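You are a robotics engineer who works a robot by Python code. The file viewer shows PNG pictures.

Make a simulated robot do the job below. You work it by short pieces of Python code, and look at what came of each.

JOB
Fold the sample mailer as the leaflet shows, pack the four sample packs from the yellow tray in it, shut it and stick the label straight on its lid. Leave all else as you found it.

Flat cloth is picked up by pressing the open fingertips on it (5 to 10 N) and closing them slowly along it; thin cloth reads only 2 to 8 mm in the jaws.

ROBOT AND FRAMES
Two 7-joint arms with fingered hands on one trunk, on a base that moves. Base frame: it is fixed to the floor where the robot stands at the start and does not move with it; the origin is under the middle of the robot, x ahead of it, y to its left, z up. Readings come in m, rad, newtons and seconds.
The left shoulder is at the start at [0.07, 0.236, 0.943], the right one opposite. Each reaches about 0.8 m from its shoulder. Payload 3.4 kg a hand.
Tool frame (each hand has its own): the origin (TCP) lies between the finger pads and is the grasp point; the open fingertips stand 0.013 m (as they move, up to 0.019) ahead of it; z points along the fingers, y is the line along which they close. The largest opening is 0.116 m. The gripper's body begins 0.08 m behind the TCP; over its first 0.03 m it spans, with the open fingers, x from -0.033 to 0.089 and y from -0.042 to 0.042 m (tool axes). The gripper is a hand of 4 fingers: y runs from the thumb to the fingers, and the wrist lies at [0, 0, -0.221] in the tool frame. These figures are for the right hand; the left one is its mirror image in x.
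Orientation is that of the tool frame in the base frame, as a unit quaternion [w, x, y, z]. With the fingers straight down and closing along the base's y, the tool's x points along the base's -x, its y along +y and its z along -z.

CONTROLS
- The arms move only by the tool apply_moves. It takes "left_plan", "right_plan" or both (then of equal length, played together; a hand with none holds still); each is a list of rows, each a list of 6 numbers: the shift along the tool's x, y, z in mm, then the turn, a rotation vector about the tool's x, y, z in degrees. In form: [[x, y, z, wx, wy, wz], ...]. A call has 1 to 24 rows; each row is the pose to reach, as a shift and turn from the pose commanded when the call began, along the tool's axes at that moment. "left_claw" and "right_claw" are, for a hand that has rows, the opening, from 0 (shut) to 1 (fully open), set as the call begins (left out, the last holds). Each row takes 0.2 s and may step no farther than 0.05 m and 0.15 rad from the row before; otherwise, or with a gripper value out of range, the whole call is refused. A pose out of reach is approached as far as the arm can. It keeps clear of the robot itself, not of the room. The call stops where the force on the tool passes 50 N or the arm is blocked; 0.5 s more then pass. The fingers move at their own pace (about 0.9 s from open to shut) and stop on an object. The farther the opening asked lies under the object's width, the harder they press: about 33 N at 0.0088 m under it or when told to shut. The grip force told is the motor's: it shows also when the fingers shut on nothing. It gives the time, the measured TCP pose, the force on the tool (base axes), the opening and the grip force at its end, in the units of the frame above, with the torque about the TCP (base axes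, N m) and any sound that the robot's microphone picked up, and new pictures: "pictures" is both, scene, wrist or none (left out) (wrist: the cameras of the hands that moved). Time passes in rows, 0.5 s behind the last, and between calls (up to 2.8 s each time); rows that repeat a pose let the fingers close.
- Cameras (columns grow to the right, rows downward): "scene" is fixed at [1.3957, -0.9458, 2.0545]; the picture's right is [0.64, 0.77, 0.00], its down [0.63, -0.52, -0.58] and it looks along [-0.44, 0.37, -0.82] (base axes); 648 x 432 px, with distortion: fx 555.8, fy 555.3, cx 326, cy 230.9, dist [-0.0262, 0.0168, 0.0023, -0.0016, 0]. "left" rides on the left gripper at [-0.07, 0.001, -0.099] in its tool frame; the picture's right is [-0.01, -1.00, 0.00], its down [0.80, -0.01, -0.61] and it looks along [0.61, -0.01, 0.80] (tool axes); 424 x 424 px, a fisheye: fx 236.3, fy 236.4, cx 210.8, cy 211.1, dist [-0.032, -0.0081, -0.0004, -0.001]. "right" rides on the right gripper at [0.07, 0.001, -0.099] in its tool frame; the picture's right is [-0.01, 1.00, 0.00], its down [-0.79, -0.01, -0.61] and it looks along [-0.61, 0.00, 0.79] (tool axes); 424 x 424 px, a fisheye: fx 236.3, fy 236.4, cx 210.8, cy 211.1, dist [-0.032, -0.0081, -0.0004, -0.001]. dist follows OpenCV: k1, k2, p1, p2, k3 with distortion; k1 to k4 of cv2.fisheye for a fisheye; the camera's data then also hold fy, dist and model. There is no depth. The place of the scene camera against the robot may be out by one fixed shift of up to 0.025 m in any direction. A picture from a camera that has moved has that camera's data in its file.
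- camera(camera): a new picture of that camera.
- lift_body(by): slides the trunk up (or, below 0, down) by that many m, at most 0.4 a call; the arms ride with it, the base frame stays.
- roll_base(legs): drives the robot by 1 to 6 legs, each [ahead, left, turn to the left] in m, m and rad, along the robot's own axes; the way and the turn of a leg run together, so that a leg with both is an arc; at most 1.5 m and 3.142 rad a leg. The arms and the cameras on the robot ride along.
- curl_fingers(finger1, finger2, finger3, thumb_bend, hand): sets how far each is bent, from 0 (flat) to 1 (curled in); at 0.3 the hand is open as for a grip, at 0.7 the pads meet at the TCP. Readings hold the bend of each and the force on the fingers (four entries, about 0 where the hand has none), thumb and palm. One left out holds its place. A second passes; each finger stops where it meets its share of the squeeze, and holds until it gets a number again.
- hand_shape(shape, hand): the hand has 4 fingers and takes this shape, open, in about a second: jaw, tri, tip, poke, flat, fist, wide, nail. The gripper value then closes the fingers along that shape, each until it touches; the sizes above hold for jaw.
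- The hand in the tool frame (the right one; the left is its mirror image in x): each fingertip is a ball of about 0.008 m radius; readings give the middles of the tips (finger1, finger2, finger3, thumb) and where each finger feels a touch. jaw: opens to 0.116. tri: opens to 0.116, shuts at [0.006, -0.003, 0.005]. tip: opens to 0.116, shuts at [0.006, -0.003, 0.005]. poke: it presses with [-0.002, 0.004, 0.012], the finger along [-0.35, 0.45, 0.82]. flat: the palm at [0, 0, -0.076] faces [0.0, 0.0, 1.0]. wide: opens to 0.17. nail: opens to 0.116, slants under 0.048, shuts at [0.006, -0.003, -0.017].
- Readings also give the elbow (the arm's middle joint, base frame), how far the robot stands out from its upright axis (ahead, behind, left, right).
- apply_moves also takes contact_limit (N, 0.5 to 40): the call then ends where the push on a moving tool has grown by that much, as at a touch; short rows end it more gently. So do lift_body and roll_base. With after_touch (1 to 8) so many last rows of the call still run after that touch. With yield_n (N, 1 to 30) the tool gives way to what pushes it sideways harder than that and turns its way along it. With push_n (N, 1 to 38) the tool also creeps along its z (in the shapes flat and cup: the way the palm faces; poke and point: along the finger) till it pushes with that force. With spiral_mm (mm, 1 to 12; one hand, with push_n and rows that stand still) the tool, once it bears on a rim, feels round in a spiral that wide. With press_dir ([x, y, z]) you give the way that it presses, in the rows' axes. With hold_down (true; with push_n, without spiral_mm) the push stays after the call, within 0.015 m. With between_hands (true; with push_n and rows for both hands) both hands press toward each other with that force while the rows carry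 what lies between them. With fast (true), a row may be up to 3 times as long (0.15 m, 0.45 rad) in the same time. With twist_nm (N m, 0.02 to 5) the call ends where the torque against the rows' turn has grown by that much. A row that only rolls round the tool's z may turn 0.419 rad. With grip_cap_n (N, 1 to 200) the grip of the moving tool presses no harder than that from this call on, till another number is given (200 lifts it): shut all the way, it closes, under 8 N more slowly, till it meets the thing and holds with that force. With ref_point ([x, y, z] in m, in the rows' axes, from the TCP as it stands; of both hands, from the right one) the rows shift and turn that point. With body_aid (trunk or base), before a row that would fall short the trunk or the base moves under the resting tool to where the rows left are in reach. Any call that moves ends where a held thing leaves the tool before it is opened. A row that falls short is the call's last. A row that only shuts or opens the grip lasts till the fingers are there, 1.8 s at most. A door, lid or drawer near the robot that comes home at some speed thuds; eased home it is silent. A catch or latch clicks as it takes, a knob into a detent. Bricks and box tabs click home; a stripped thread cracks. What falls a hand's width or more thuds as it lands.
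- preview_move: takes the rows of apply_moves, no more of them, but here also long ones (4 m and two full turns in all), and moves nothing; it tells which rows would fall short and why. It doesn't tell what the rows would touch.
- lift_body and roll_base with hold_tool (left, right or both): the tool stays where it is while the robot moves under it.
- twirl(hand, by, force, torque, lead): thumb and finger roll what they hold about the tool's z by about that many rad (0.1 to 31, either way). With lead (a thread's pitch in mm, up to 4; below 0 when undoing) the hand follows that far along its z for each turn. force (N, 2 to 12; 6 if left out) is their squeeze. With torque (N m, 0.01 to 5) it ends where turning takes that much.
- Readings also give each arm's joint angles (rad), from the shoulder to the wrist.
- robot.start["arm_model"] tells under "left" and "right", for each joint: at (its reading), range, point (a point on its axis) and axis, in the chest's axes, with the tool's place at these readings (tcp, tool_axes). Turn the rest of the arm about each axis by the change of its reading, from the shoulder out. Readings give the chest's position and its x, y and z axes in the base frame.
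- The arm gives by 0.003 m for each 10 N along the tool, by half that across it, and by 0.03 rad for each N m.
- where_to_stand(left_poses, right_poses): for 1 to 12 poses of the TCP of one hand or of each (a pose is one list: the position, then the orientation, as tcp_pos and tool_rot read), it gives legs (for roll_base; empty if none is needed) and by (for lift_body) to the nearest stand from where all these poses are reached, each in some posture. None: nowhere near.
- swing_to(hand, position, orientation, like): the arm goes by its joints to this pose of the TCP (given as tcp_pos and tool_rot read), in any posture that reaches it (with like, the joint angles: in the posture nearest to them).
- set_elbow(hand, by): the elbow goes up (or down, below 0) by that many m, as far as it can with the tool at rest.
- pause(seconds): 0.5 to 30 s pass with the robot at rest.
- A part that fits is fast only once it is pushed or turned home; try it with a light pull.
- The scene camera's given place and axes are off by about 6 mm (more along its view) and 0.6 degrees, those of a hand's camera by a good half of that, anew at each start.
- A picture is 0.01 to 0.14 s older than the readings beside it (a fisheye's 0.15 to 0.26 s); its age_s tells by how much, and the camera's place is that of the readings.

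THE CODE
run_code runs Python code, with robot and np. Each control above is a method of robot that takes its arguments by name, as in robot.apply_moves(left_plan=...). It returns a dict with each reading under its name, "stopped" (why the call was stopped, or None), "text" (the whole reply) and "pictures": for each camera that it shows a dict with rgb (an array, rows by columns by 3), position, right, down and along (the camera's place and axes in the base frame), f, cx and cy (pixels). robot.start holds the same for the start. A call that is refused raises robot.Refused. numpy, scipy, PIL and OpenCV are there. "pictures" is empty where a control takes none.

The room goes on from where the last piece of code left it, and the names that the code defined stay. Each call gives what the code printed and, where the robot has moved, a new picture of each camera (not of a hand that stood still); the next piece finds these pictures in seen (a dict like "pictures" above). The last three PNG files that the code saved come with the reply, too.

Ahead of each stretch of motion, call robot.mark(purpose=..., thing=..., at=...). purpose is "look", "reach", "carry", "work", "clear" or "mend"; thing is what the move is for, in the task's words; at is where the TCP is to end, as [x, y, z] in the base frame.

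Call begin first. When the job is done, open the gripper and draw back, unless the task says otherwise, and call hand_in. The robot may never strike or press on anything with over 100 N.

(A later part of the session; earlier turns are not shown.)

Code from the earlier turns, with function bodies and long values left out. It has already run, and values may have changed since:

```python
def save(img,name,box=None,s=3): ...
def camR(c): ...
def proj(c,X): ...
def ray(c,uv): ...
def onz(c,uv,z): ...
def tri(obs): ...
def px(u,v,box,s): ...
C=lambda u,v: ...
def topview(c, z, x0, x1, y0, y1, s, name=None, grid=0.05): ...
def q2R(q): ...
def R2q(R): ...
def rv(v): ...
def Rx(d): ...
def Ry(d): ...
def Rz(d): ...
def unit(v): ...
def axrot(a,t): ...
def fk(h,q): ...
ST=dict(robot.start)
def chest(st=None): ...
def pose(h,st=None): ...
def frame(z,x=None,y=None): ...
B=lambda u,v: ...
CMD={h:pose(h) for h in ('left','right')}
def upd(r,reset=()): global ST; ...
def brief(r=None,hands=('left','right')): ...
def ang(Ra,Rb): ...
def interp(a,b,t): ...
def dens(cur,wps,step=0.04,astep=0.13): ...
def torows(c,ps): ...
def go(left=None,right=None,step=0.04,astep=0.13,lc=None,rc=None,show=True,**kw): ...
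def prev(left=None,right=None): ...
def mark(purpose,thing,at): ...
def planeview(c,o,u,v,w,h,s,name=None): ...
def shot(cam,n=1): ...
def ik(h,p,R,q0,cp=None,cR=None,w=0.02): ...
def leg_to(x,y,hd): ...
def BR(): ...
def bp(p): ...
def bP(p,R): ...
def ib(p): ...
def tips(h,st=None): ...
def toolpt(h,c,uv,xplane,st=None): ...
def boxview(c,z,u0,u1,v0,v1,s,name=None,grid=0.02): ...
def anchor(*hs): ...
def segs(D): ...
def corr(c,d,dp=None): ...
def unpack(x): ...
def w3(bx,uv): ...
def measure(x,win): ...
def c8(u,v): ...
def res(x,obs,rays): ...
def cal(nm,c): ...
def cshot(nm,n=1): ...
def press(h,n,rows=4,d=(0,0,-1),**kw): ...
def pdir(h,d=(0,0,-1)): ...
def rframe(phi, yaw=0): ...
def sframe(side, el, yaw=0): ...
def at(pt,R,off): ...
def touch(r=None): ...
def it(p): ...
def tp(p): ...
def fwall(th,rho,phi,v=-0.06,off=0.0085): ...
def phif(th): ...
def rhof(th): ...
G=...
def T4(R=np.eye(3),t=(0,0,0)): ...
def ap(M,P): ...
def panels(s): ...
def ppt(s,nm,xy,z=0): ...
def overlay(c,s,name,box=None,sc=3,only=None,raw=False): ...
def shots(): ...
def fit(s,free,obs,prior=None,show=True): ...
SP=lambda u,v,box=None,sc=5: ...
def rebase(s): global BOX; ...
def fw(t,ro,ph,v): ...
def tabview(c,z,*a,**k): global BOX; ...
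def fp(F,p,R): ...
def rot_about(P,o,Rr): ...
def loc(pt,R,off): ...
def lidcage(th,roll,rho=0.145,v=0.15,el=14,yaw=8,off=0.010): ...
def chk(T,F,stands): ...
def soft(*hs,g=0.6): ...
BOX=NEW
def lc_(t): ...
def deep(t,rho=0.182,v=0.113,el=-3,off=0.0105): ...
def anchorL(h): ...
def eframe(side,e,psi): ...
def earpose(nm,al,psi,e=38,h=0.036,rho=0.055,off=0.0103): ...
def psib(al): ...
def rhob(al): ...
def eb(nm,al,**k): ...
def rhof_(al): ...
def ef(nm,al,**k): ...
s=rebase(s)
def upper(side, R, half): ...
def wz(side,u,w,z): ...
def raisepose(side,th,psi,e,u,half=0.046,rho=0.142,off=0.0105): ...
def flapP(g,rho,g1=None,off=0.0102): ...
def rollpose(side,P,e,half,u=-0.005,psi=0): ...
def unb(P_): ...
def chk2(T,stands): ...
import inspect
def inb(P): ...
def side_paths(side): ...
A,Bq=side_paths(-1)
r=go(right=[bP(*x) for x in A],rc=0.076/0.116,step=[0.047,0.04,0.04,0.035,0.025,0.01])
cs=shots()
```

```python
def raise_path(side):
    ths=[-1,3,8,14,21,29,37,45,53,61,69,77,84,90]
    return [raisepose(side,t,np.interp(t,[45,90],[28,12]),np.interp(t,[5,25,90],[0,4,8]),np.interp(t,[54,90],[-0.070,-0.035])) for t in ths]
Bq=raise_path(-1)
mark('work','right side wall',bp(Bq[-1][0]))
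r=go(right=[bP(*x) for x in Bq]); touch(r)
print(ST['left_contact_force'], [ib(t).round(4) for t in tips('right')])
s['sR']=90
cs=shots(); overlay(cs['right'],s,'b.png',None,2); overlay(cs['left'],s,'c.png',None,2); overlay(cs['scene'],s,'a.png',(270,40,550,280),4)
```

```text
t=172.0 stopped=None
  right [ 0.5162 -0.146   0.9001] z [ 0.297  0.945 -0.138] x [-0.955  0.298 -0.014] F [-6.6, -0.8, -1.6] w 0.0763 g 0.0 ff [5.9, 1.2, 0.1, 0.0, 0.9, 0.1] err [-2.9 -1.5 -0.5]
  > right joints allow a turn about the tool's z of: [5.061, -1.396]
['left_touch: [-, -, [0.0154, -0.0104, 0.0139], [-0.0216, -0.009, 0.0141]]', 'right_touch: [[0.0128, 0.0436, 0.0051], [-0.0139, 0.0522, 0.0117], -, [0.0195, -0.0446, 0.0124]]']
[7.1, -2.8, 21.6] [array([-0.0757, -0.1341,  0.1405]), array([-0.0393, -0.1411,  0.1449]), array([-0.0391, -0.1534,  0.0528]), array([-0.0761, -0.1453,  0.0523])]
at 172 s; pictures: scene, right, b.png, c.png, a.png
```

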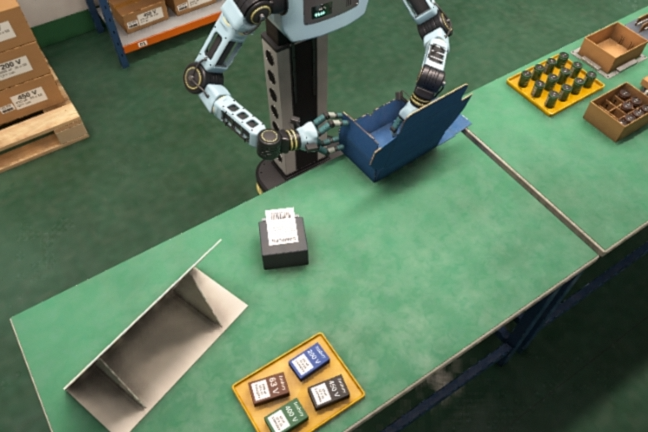

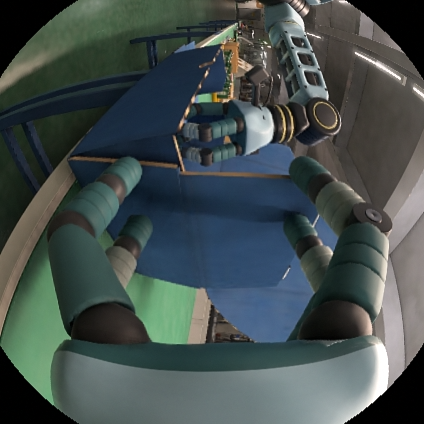

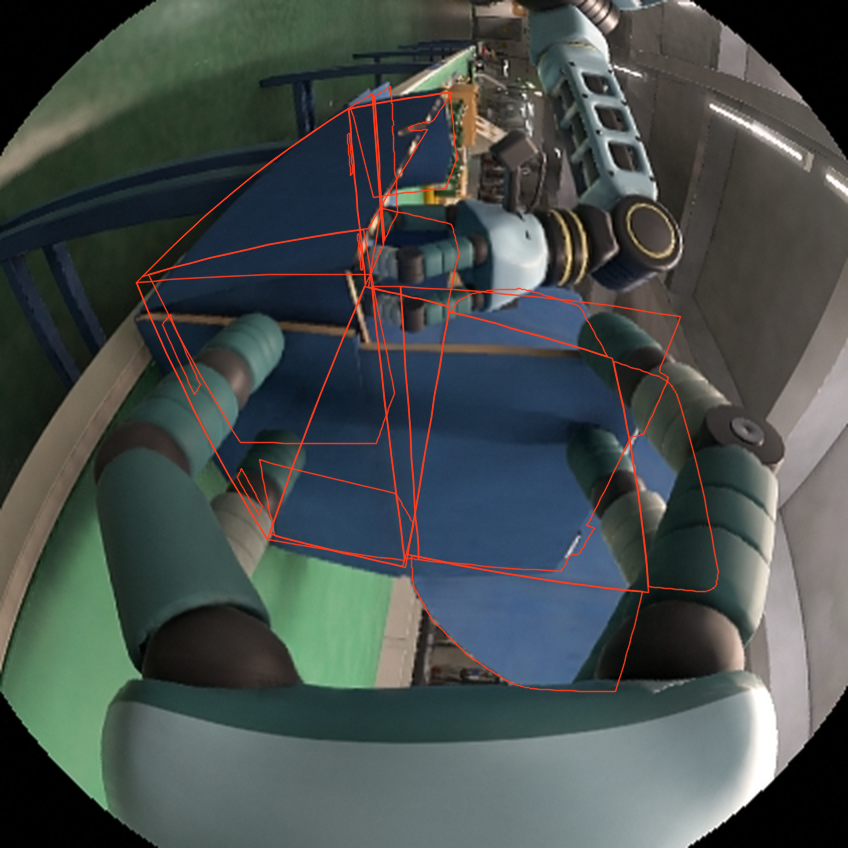

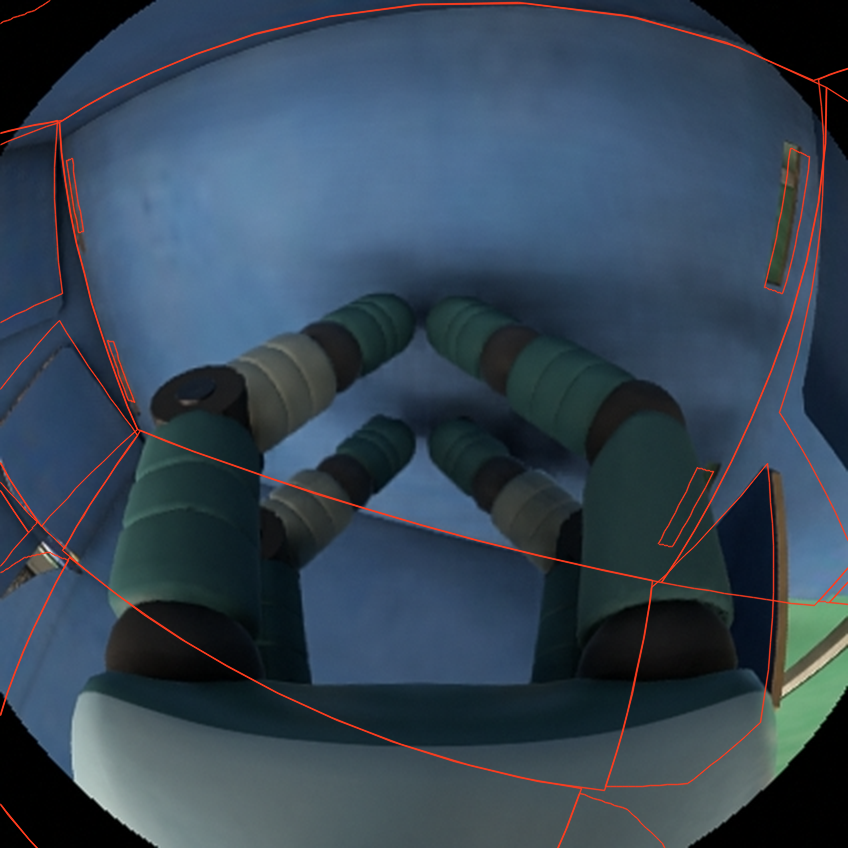

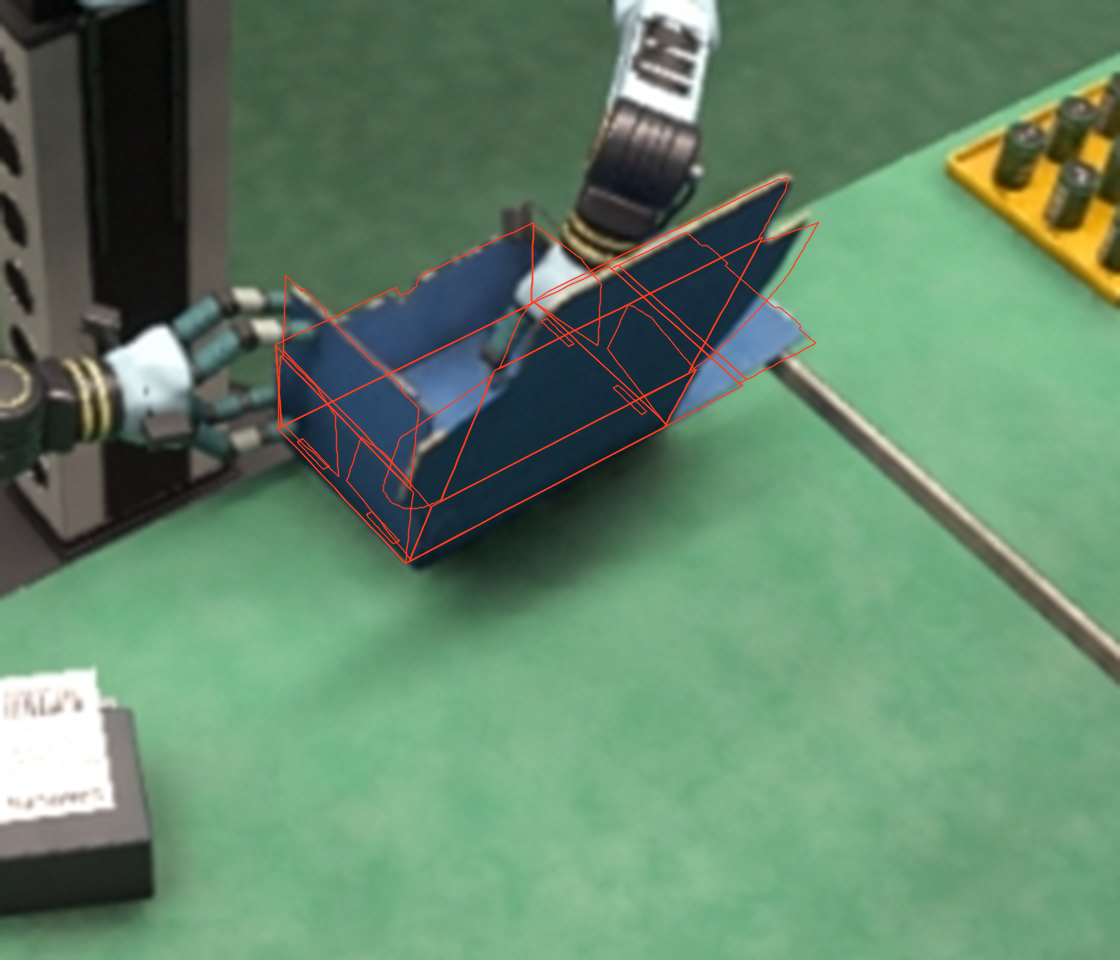

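```python
overlay(cs['right'],s,'b.png',(50,30,350,330),4,raw=True); overlay(cs['left'],s,'c.png',None,3,raw=True); overlay(cs['scene'],s,'a.png',(320,70,490,195),7,raw=True)
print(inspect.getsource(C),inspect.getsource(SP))
```

```text
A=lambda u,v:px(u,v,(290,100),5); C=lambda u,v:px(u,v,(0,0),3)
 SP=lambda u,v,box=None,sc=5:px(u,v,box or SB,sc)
at 172 s; pictures: b.png, c.png, a.png
```

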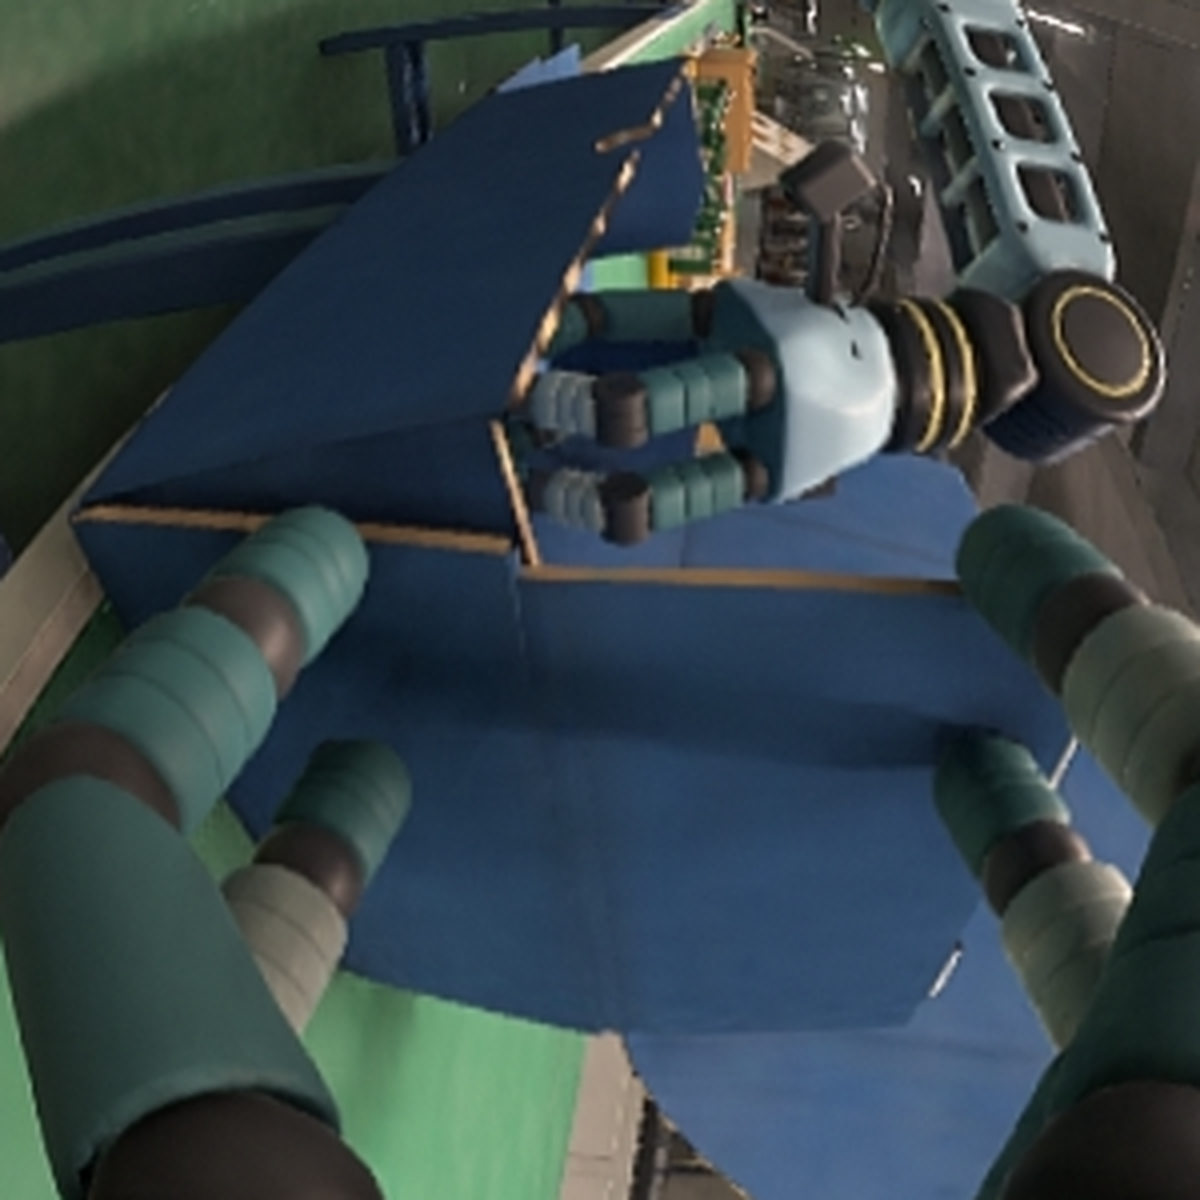

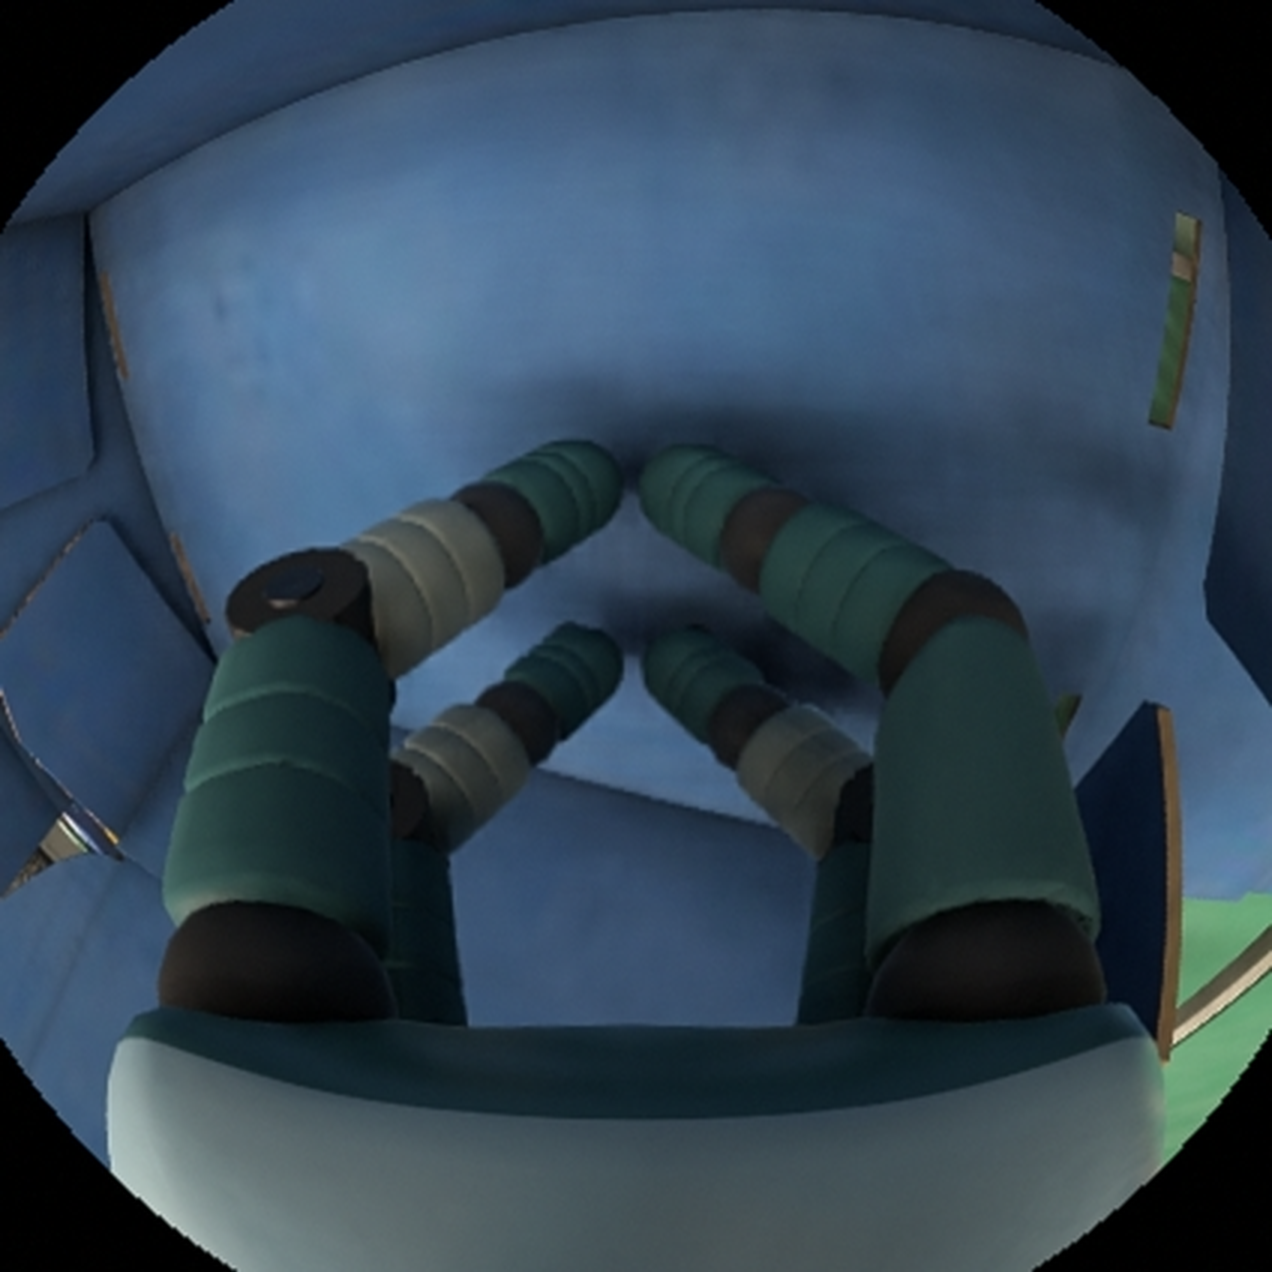

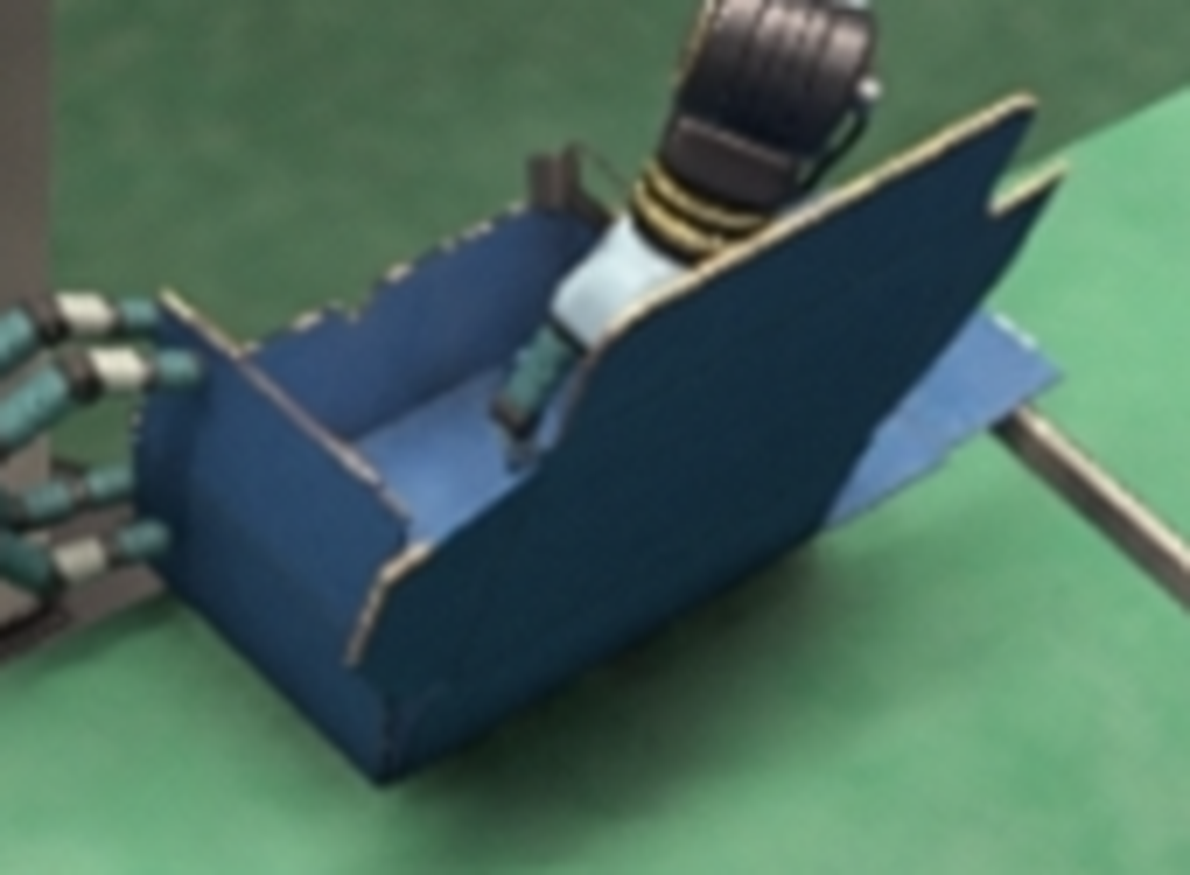

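```python
a_,b_,sw,si,ai,hf,bw=[G[k] for k in('a','b','sw','si','ai','hf','bw')]
RP=lambda u,v:px(u,v,(50,30),4); SQ=lambda u,v:px(u,v,(320,70),7)
cr,cl,cc=cs['right'],cs['left'],cs['scene']
obs=[(cr,'sR',(0,-a_),RP(85,505)),(cr,'sR',(sw,-a_),RP(513,540)),(cr,'pR',(0,-ai),RP(521,567)),(cr,'iR',[(0,-ai),(si,-ai)],RP(955,581)),(cr,'iR',(si,ai),RP(905,1023)),(cr,'sR',(sw,a_),RP(603,1033)),
(cr,'f',(hf,bw),RP(503,418)),(cr,'f',(hf,-bw),RP(690,58)),
(cl,'base',(-a_,-bw),C(90,212)),(cl,'base',(-.063,.119),C(1177,211)),(cl,'base',(-.028,.119),C(1148,425)),(cl,'base',(-.063,.1245),C(1202,221)),(cl,'base',(-.028,.1245),C(1174,431)),
(cc,'iL',(si,-ai),SQ(1063,376)),(cc,'iR',(si,-ai),SQ(165,290)),(cc,'iR',(si,ai),SQ(410,520)),(cc,'base',(a_,-b_),SQ(385,782))]
t=fit(s,['u','v','yaw','sR','pR','f'],obs)
overlay(cr,t,'b.png',None,2); overlay(cl,t,'c.png',None,2); overlay(cc,t,'a.png',(270,40,550,280),4)
```

```text
{'u': 0.0042, 'v': 0.001, 'yaw': 2.6082, 'sR': 82.9852, 'pR': 12.9379, 'f': 81.4002}
res [-0.1 -0.1  2.5  2.8  1.3  1.1  1.1  1.2  0.3  1.  -0.5  8.8 -0.8  3.1  1.   0.8 -0.2 -0.7 -0.3 -0.7 -0.7  0.9  0.3  0.1  0.1  1.1 -0.1 -1.2  0.1 -0.7 -0.4
 -0.4  0.5]
at 172 s; pictures: b.png, c.png, a.png
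```

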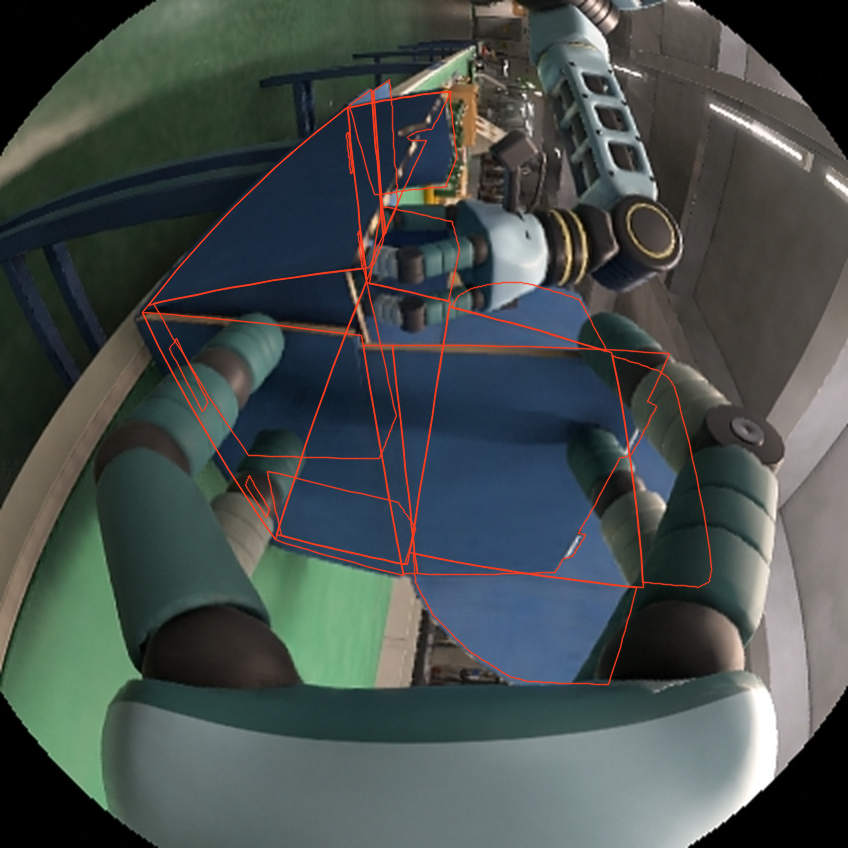

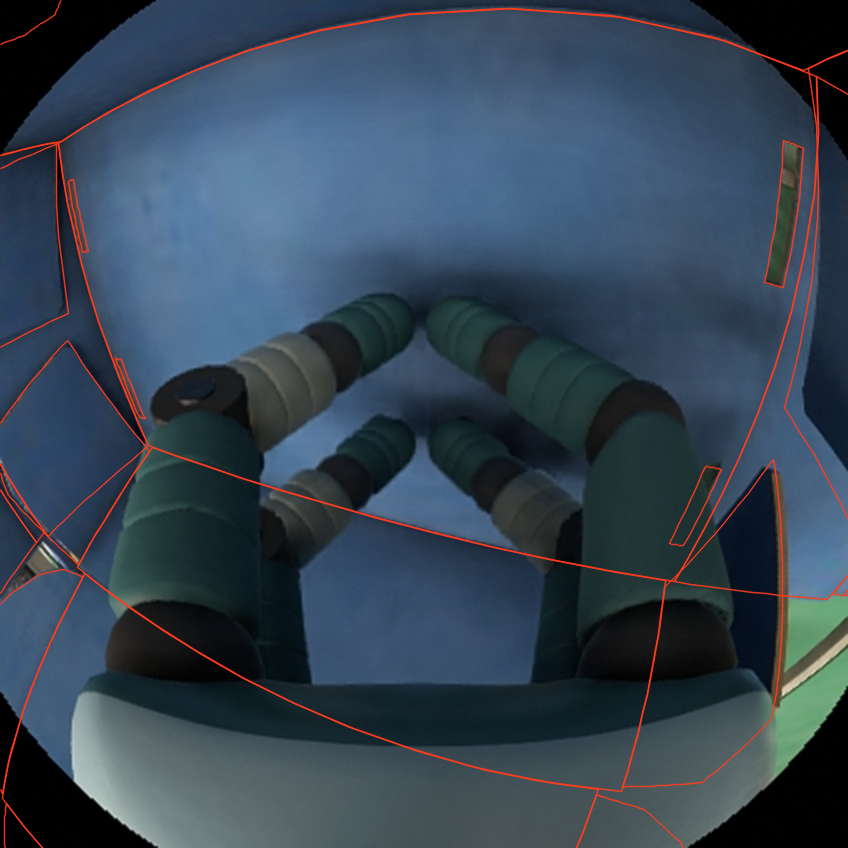

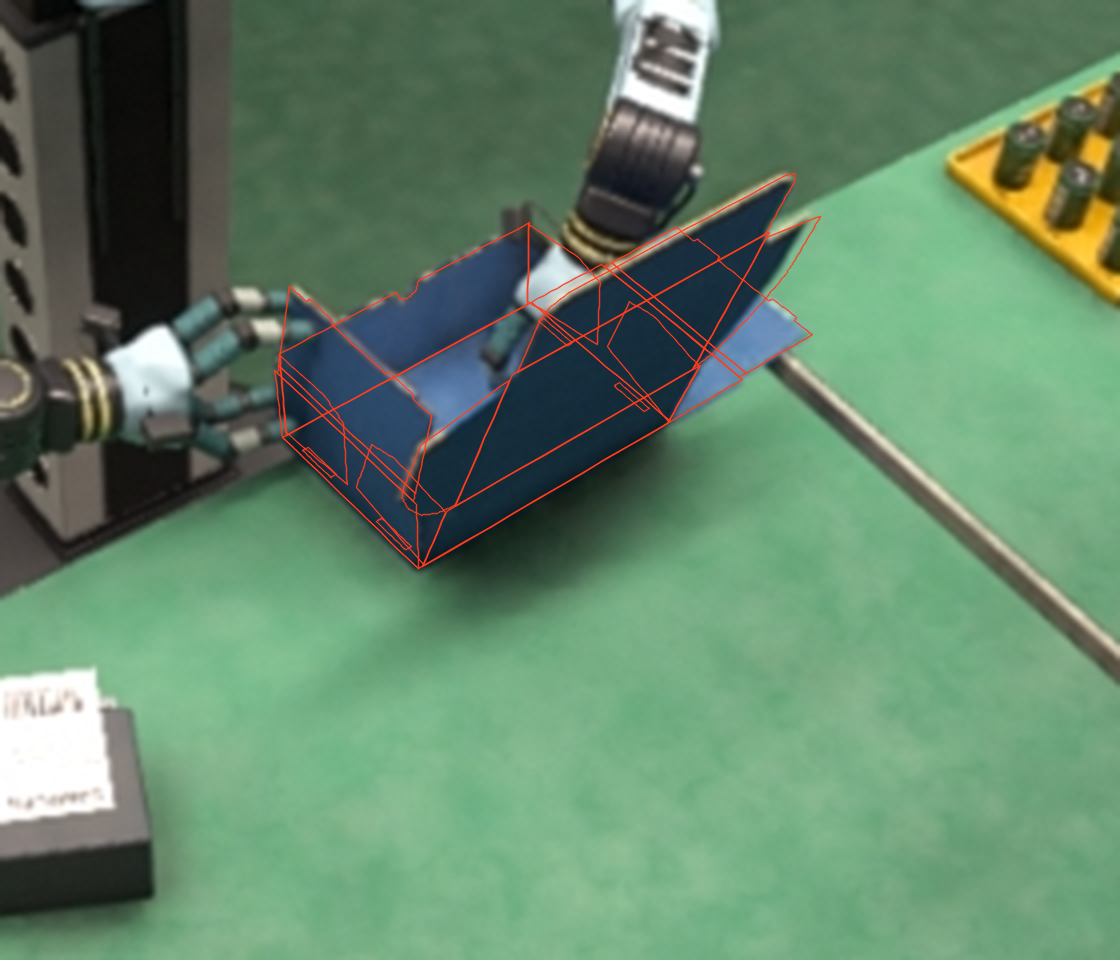

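```python
s=rebase(t); print(BOX)
print([ib(x).round(4) for x in tips('right')])
W=[raisepose(-1,90,10,8,-0.052),raisepose(-1,90,4,8,-0.052),raisepose(-1,90,-1,8,-0.050),raisepose(-1,91,-1,8,-0.035)]
for g,e,u in[(4,11,-0.038),(12,15,-0.026),(22,20,-0.018),(33,26,-0.014),(45,32,-0.012)]:
    W.append(rollpose(-1,flapP(g,0.056),e,0.046,u=u,psi=0))
for p,R in W:
    T=np.array([[sx*0.019,sy*0.046,0.005] for sx in(1,-1) for sy in (1,-1)])@R.T+p
    print(p.round(3),'tips',T.round(3).tolist(),'wrist',(p-0.221*R[:,2]).round(3))
mark('work','right inner flap',bp(W[-1][0]))
r=go(right=[bP(*x) for x in W]); touch(r)
print(ST['left_contact_force'], [ib(x).round(4) for x in tips('right')])
s.update(sR=90,pR=40,iR=5)
cs=shots(); overlay(cs['right'],s,'b.png',None,3); overlay(cs['left'],s,'c.png',None,2); overlay(cs['scene'],s,'a.png',(270,40,550,280),4)
```

```text
{'c': array([ 0.5935, -0.0039,  0.8015]), 'yaw': -3.0818373289371914}
[array([-0.0859, -0.1313,  0.1405]), array([-0.0499, -0.14  ,  0.1449]), array([-0.0503, -0.1523,  0.0528]), array([-0.0869, -0.1425,  0.0523])]
[-0.073 -0.147  0.099] tips [[-0.089, -0.133, 0.144], [-0.092, -0.145, 0.053], [-0.052, -0.139, 0.144], [-0.054, -0.152, 0.053]] wrist [-0.111 -0.363  0.13 ]
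[-0.072 -0.149  0.099] tips [[-0.09, -0.136, 0.144], [-0.091, -0.149, 0.053], [-0.052, -0.139, 0.144], [-0.053, -0.152, 0.053]] wrist [-0.087 -0.367  0.13 ]
[-0.069 -0.151  0.099] tips [[-0.088, -0.14, 0.144], [-0.088, -0.153, 0.053], [-0.05, -0.139, 0.144], [-0.05, -0.152, 0.053]] wrist [-0.065 -0.37   0.13 ]
[-0.054 -0.148  0.099] tips [[-0.073, -0.137, 0.144], [-0.073, -0.15, 0.053], [-0.035, -0.137, 0.144], [-0.035, -0.149, 0.053]] wrist [-0.05  -0.367  0.13 ]
[-0.038 -0.148  0.101] tips [[-0.057, -0.134, 0.145], [-0.057, -0.152, 0.055], [-0.019, -0.134, 0.145], [-0.019, -0.152, 0.055]] wrist [-0.038 -0.365  0.143]
[-0.026 -0.142  0.102] tips [[-0.045, -0.125, 0.145], [-0.045, -0.149, 0.056], [-0.007, -0.125, 0.145], [-0.007, -0.149, 0.056]] wrist [-0.026 -0.356  0.159]
[-0.018 -0.135  0.102] tips [[-0.037, -0.114, 0.144], [-0.037, -0.146, 0.057], [0.001, -0.114, 0.144], [0.001, -0.146, 0.057]] wrist [-0.018 -0.342  0.178]
[-0.014 -0.127  0.101] tips [[-0.033, -0.103, 0.14], [-0.033, -0.143, 0.057], [0.005, -0.103, 0.14], [0.005, -0.143, 0.057]] wrist [-0.014 -0.326  0.198]
[-0.012 -0.12   0.097] tips [[-0.031, -0.091, 0.133], [-0.031, -0.14, 0.055], [0.007, -0.091, 0.133], [0.007, -0.14, 0.055]] wrist [-0.012 -0.307  0.214]
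t=174.3 stopped=None
  right [ 0.5747 -0.1232  0.8983] z [ 0.05   0.845 -0.533] x [-0.998  0.058 -0.002] F [-1.0, -2.4, 1.2] w 0.0769 g 0.1 ff [0.8, 1.5, 0.0, 0.0, 0.0, 0.0] err [-0.4 -0.6  0. ]
  > right joints allow a turn about the tool's z of: [4.363, -1.745]
['left_touch: [-, -, [0.0164, -0.0099, 0.0139], [-0.0203, -0.0096, 0.0137]]', 'right_touch: [[0.0186, 0.0457, 0.0122], [-0.018, 0.049, 0.0116], -, -]']
[4.6, -1.0, 25.8] [array([-0.0312, -0.0904,  0.1347]), array([ 0.0067, -0.0916,  0.1328]), array([ 0.0072, -0.1404,  0.0554]), array([-0.0317, -0.1408,  0.0559])]
at 174 s; pictures: scene, right, b.png, c.png, a.png
```

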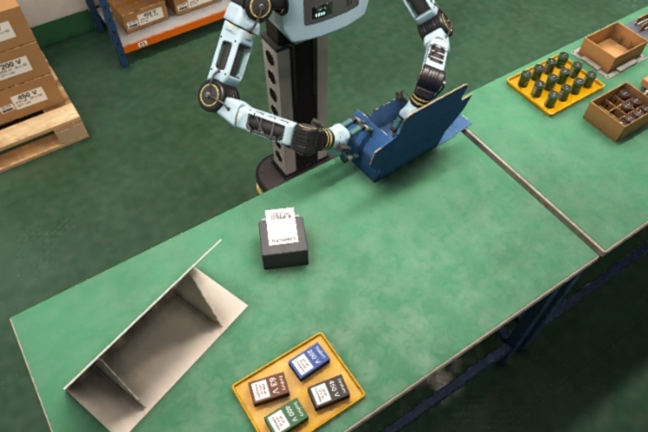

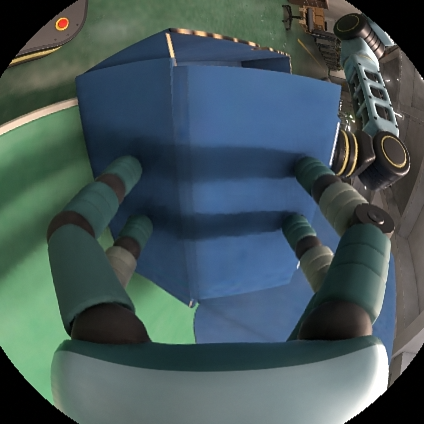

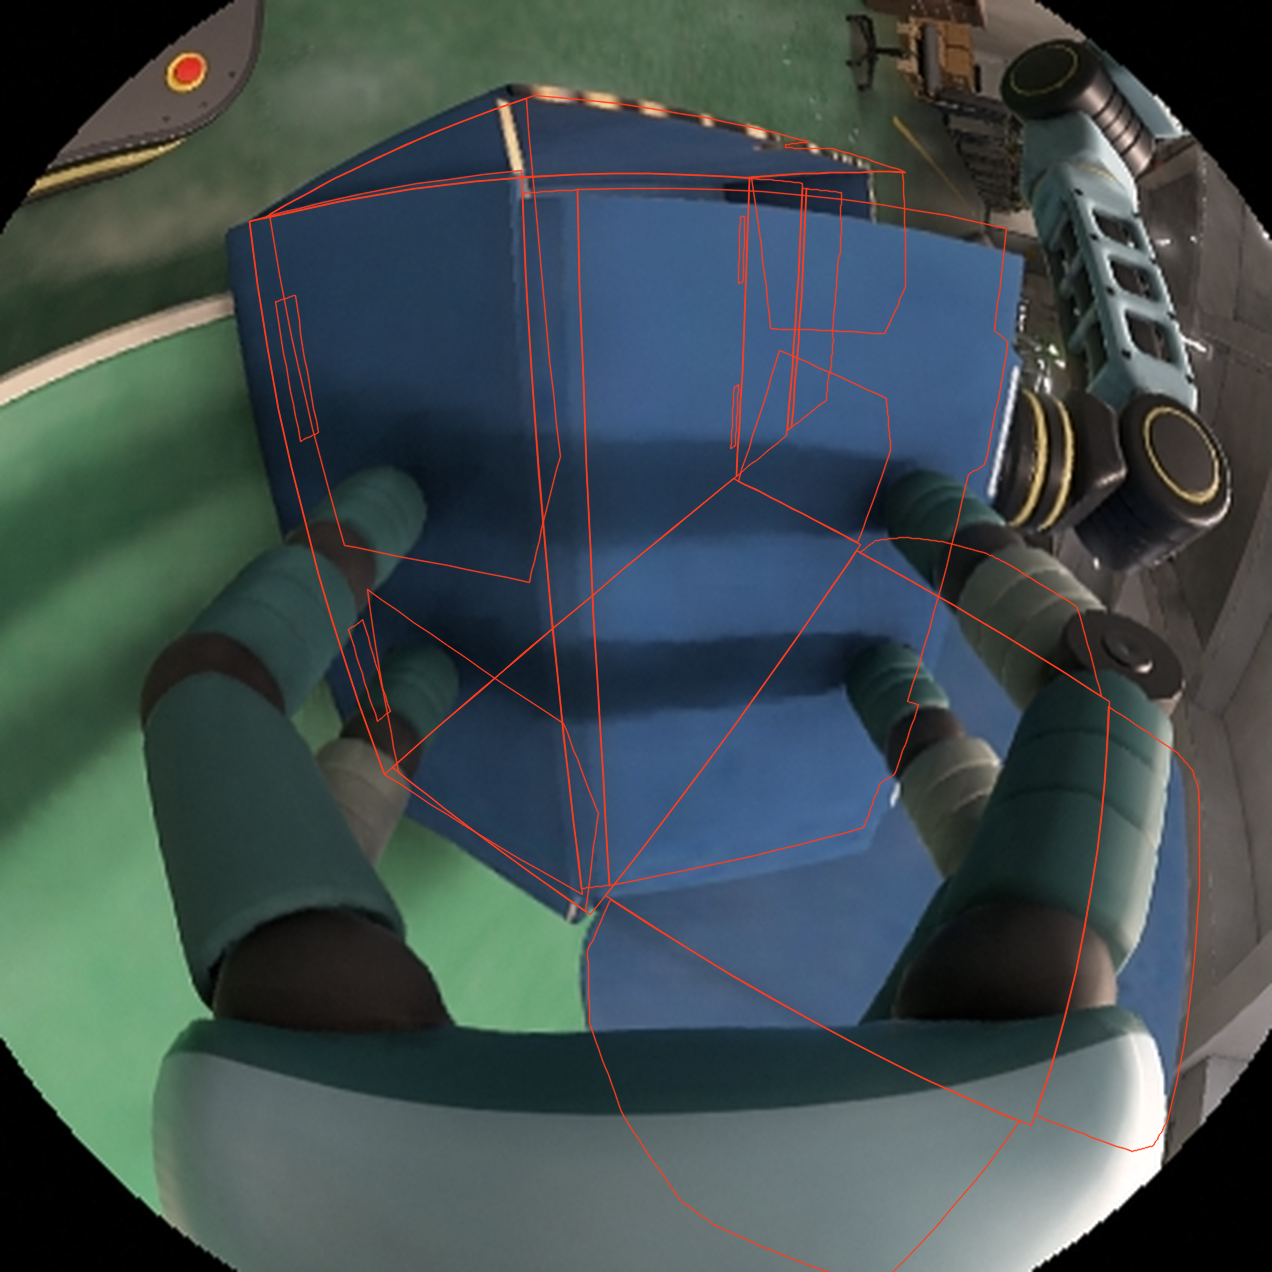

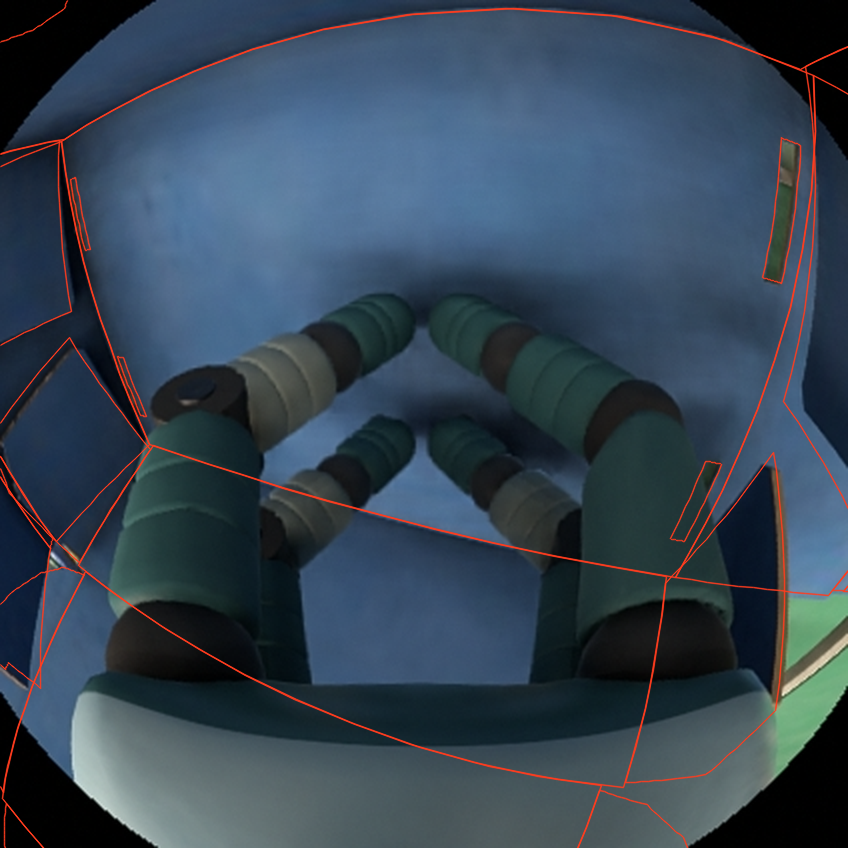

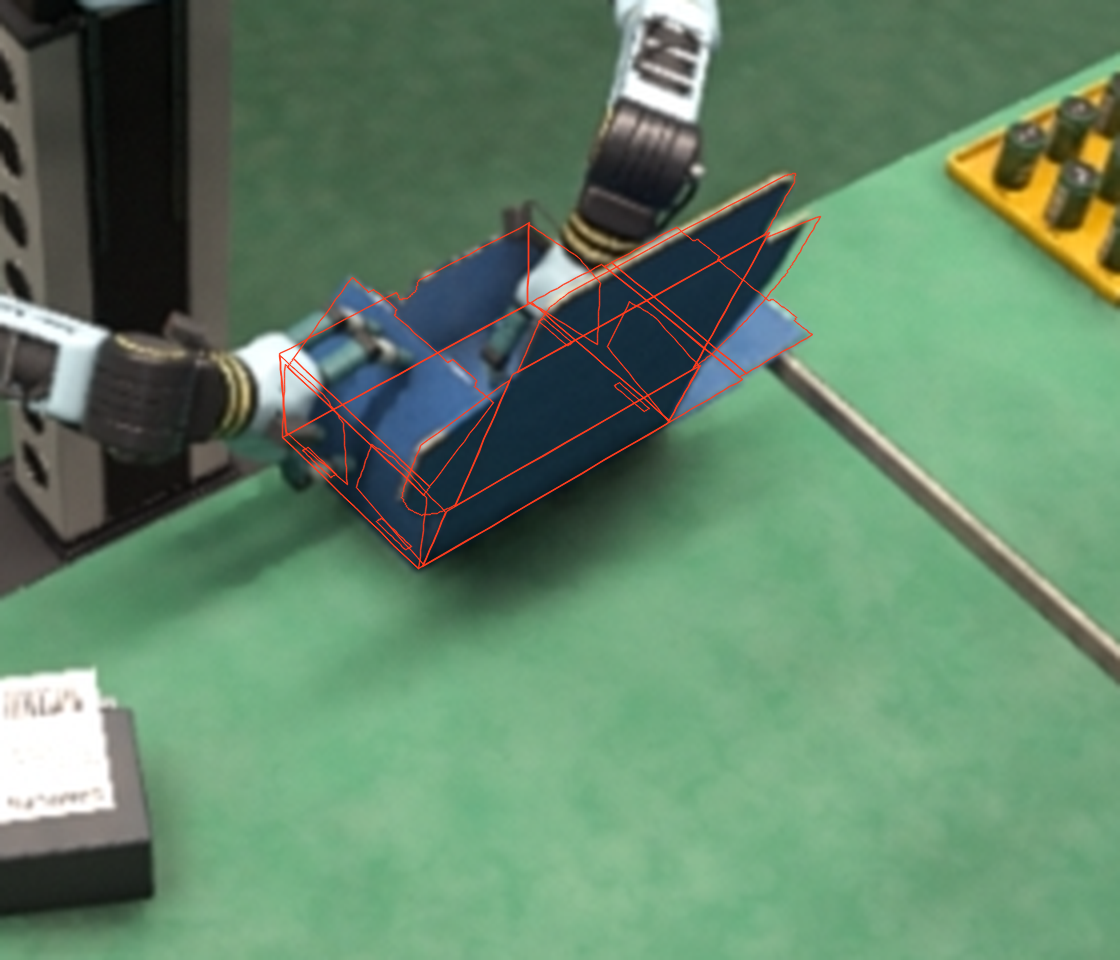

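```python
def claw(h): return (2*h-0.016)/0.116
def outer(P,e,h): return np.array(P)+2*h*np.array([np.sin(np.radians(e)),-np.cos(np.radians(e))])
def stage(side,gs,es,h,u=-0.012,rho=0.056,**kw):
    hand='left' if side>0 else 'right'
    W=[bP(*rollpose(side,flapP(g,rho),e,h,u=u)) for g,e in zip(gs,es)]
    print('outer',[outer(flapP(g,rho),e,h).round(4).tolist() for g,e in zip(gs,es)])
    r=go(**{hand:W,('lc' if side>0 else 'rc'):claw(h)},astep=0.145,**kw); touch(r)
    print(ST[('right' if side>0 else 'left')+'_contact_force'], [ib(x).round(4) for x in tips(hand)]); return r
mark('work','right inner flap',bp(rollpose(-1,flapP(112,0.056),68,0.04,u=-0.012)[0]))
r=stage(-1,[55,65,75,84,92],[38.5,45,50,53,55],0.046)
if not r['stopped']: r=stage(-1,[101,107,112],[62,66,68],0.040)
s.update(sR=90,pR=80,iR=32)
cs=shots(); overlay(cs['right'],s,'b.png',None,3); overlay(cs['left'],s,'c.png',None,2); overlay(cs['scene'],s,'a.png',(270,40,550,280),4)
```

```text
outer [[0.0111, 0.0538], [0.0118, 0.052], [0.0118, 0.0482], [0.0114, 0.0424], [0.0115, 0.0365]]
t=175.6 stopped=None
  right [ 0.5766 -0.1094  0.8699] z [ 0.034  0.573 -0.819] x [-0.999  0.054 -0.004] F [-0.9, -1.5, 4.0] w 0.0768 g 0.0 ff [2.7, 1.5, 0.0, 0.0, 0.1, 0.0] err [ 0.7 -0.9  1.4]
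  > right joints allow a turn about the tool's z of: [4.363, -2.094]
['left_touch: [-, -, [0.017, -0.0102, 0.0146], [-0.02, -0.0102, 0.0142]]', 'right_touch: [[0.0192, 0.0416, 0.0102], [-0.0186, 0.0423, 0.0096], -, -]']
[5.0, -2.4, 24.3] [array([-0.0302, -0.0657,  0.091 ]), array([ 0.0077, -0.0659,  0.0906]), array([ 0.0085, -0.1408,  0.0381]), array([-0.0304, -0.1411,  0.0387])]
outer [[0.0062, 0.0428], [0.009, 0.0418], [0.0109, 0.0395]]
t=176.9 stopped=None
  right [ 0.5766 -0.1063  0.8644] z [ 0.027  0.378 -0.925] x [-0.999  0.053 -0.008] F [-2.3, 0.0, 9.9] w 0.0656 g 0.1 ff [3.6, 5.9, 0.1, 0.1, 0.1, 0.1] err [0.7 1.1 3.8]
  > right joints allow a turn about the tool's z of: [4.189, -2.269]
['left_touch: [-, -, [0.017, -0.0102, 0.0142], [-0.0207, -0.0103, 0.014]]', 'right_touch: [[0.0191, 0.0395, 0.0088], [-0.0191, 0.0386, 0.0087], -, -]']
[5.7, -2.7, 24.1] [array([-0.0311, -0.062 ,  0.0752]), array([ 0.0078, -0.0625,  0.0752]), array([ 0.0077, -0.1369,  0.0433]), array([-0.0302, -0.1384,  0.0426])]
at 177 s; pictures: scene, right, b.png, c.png, a.png
```

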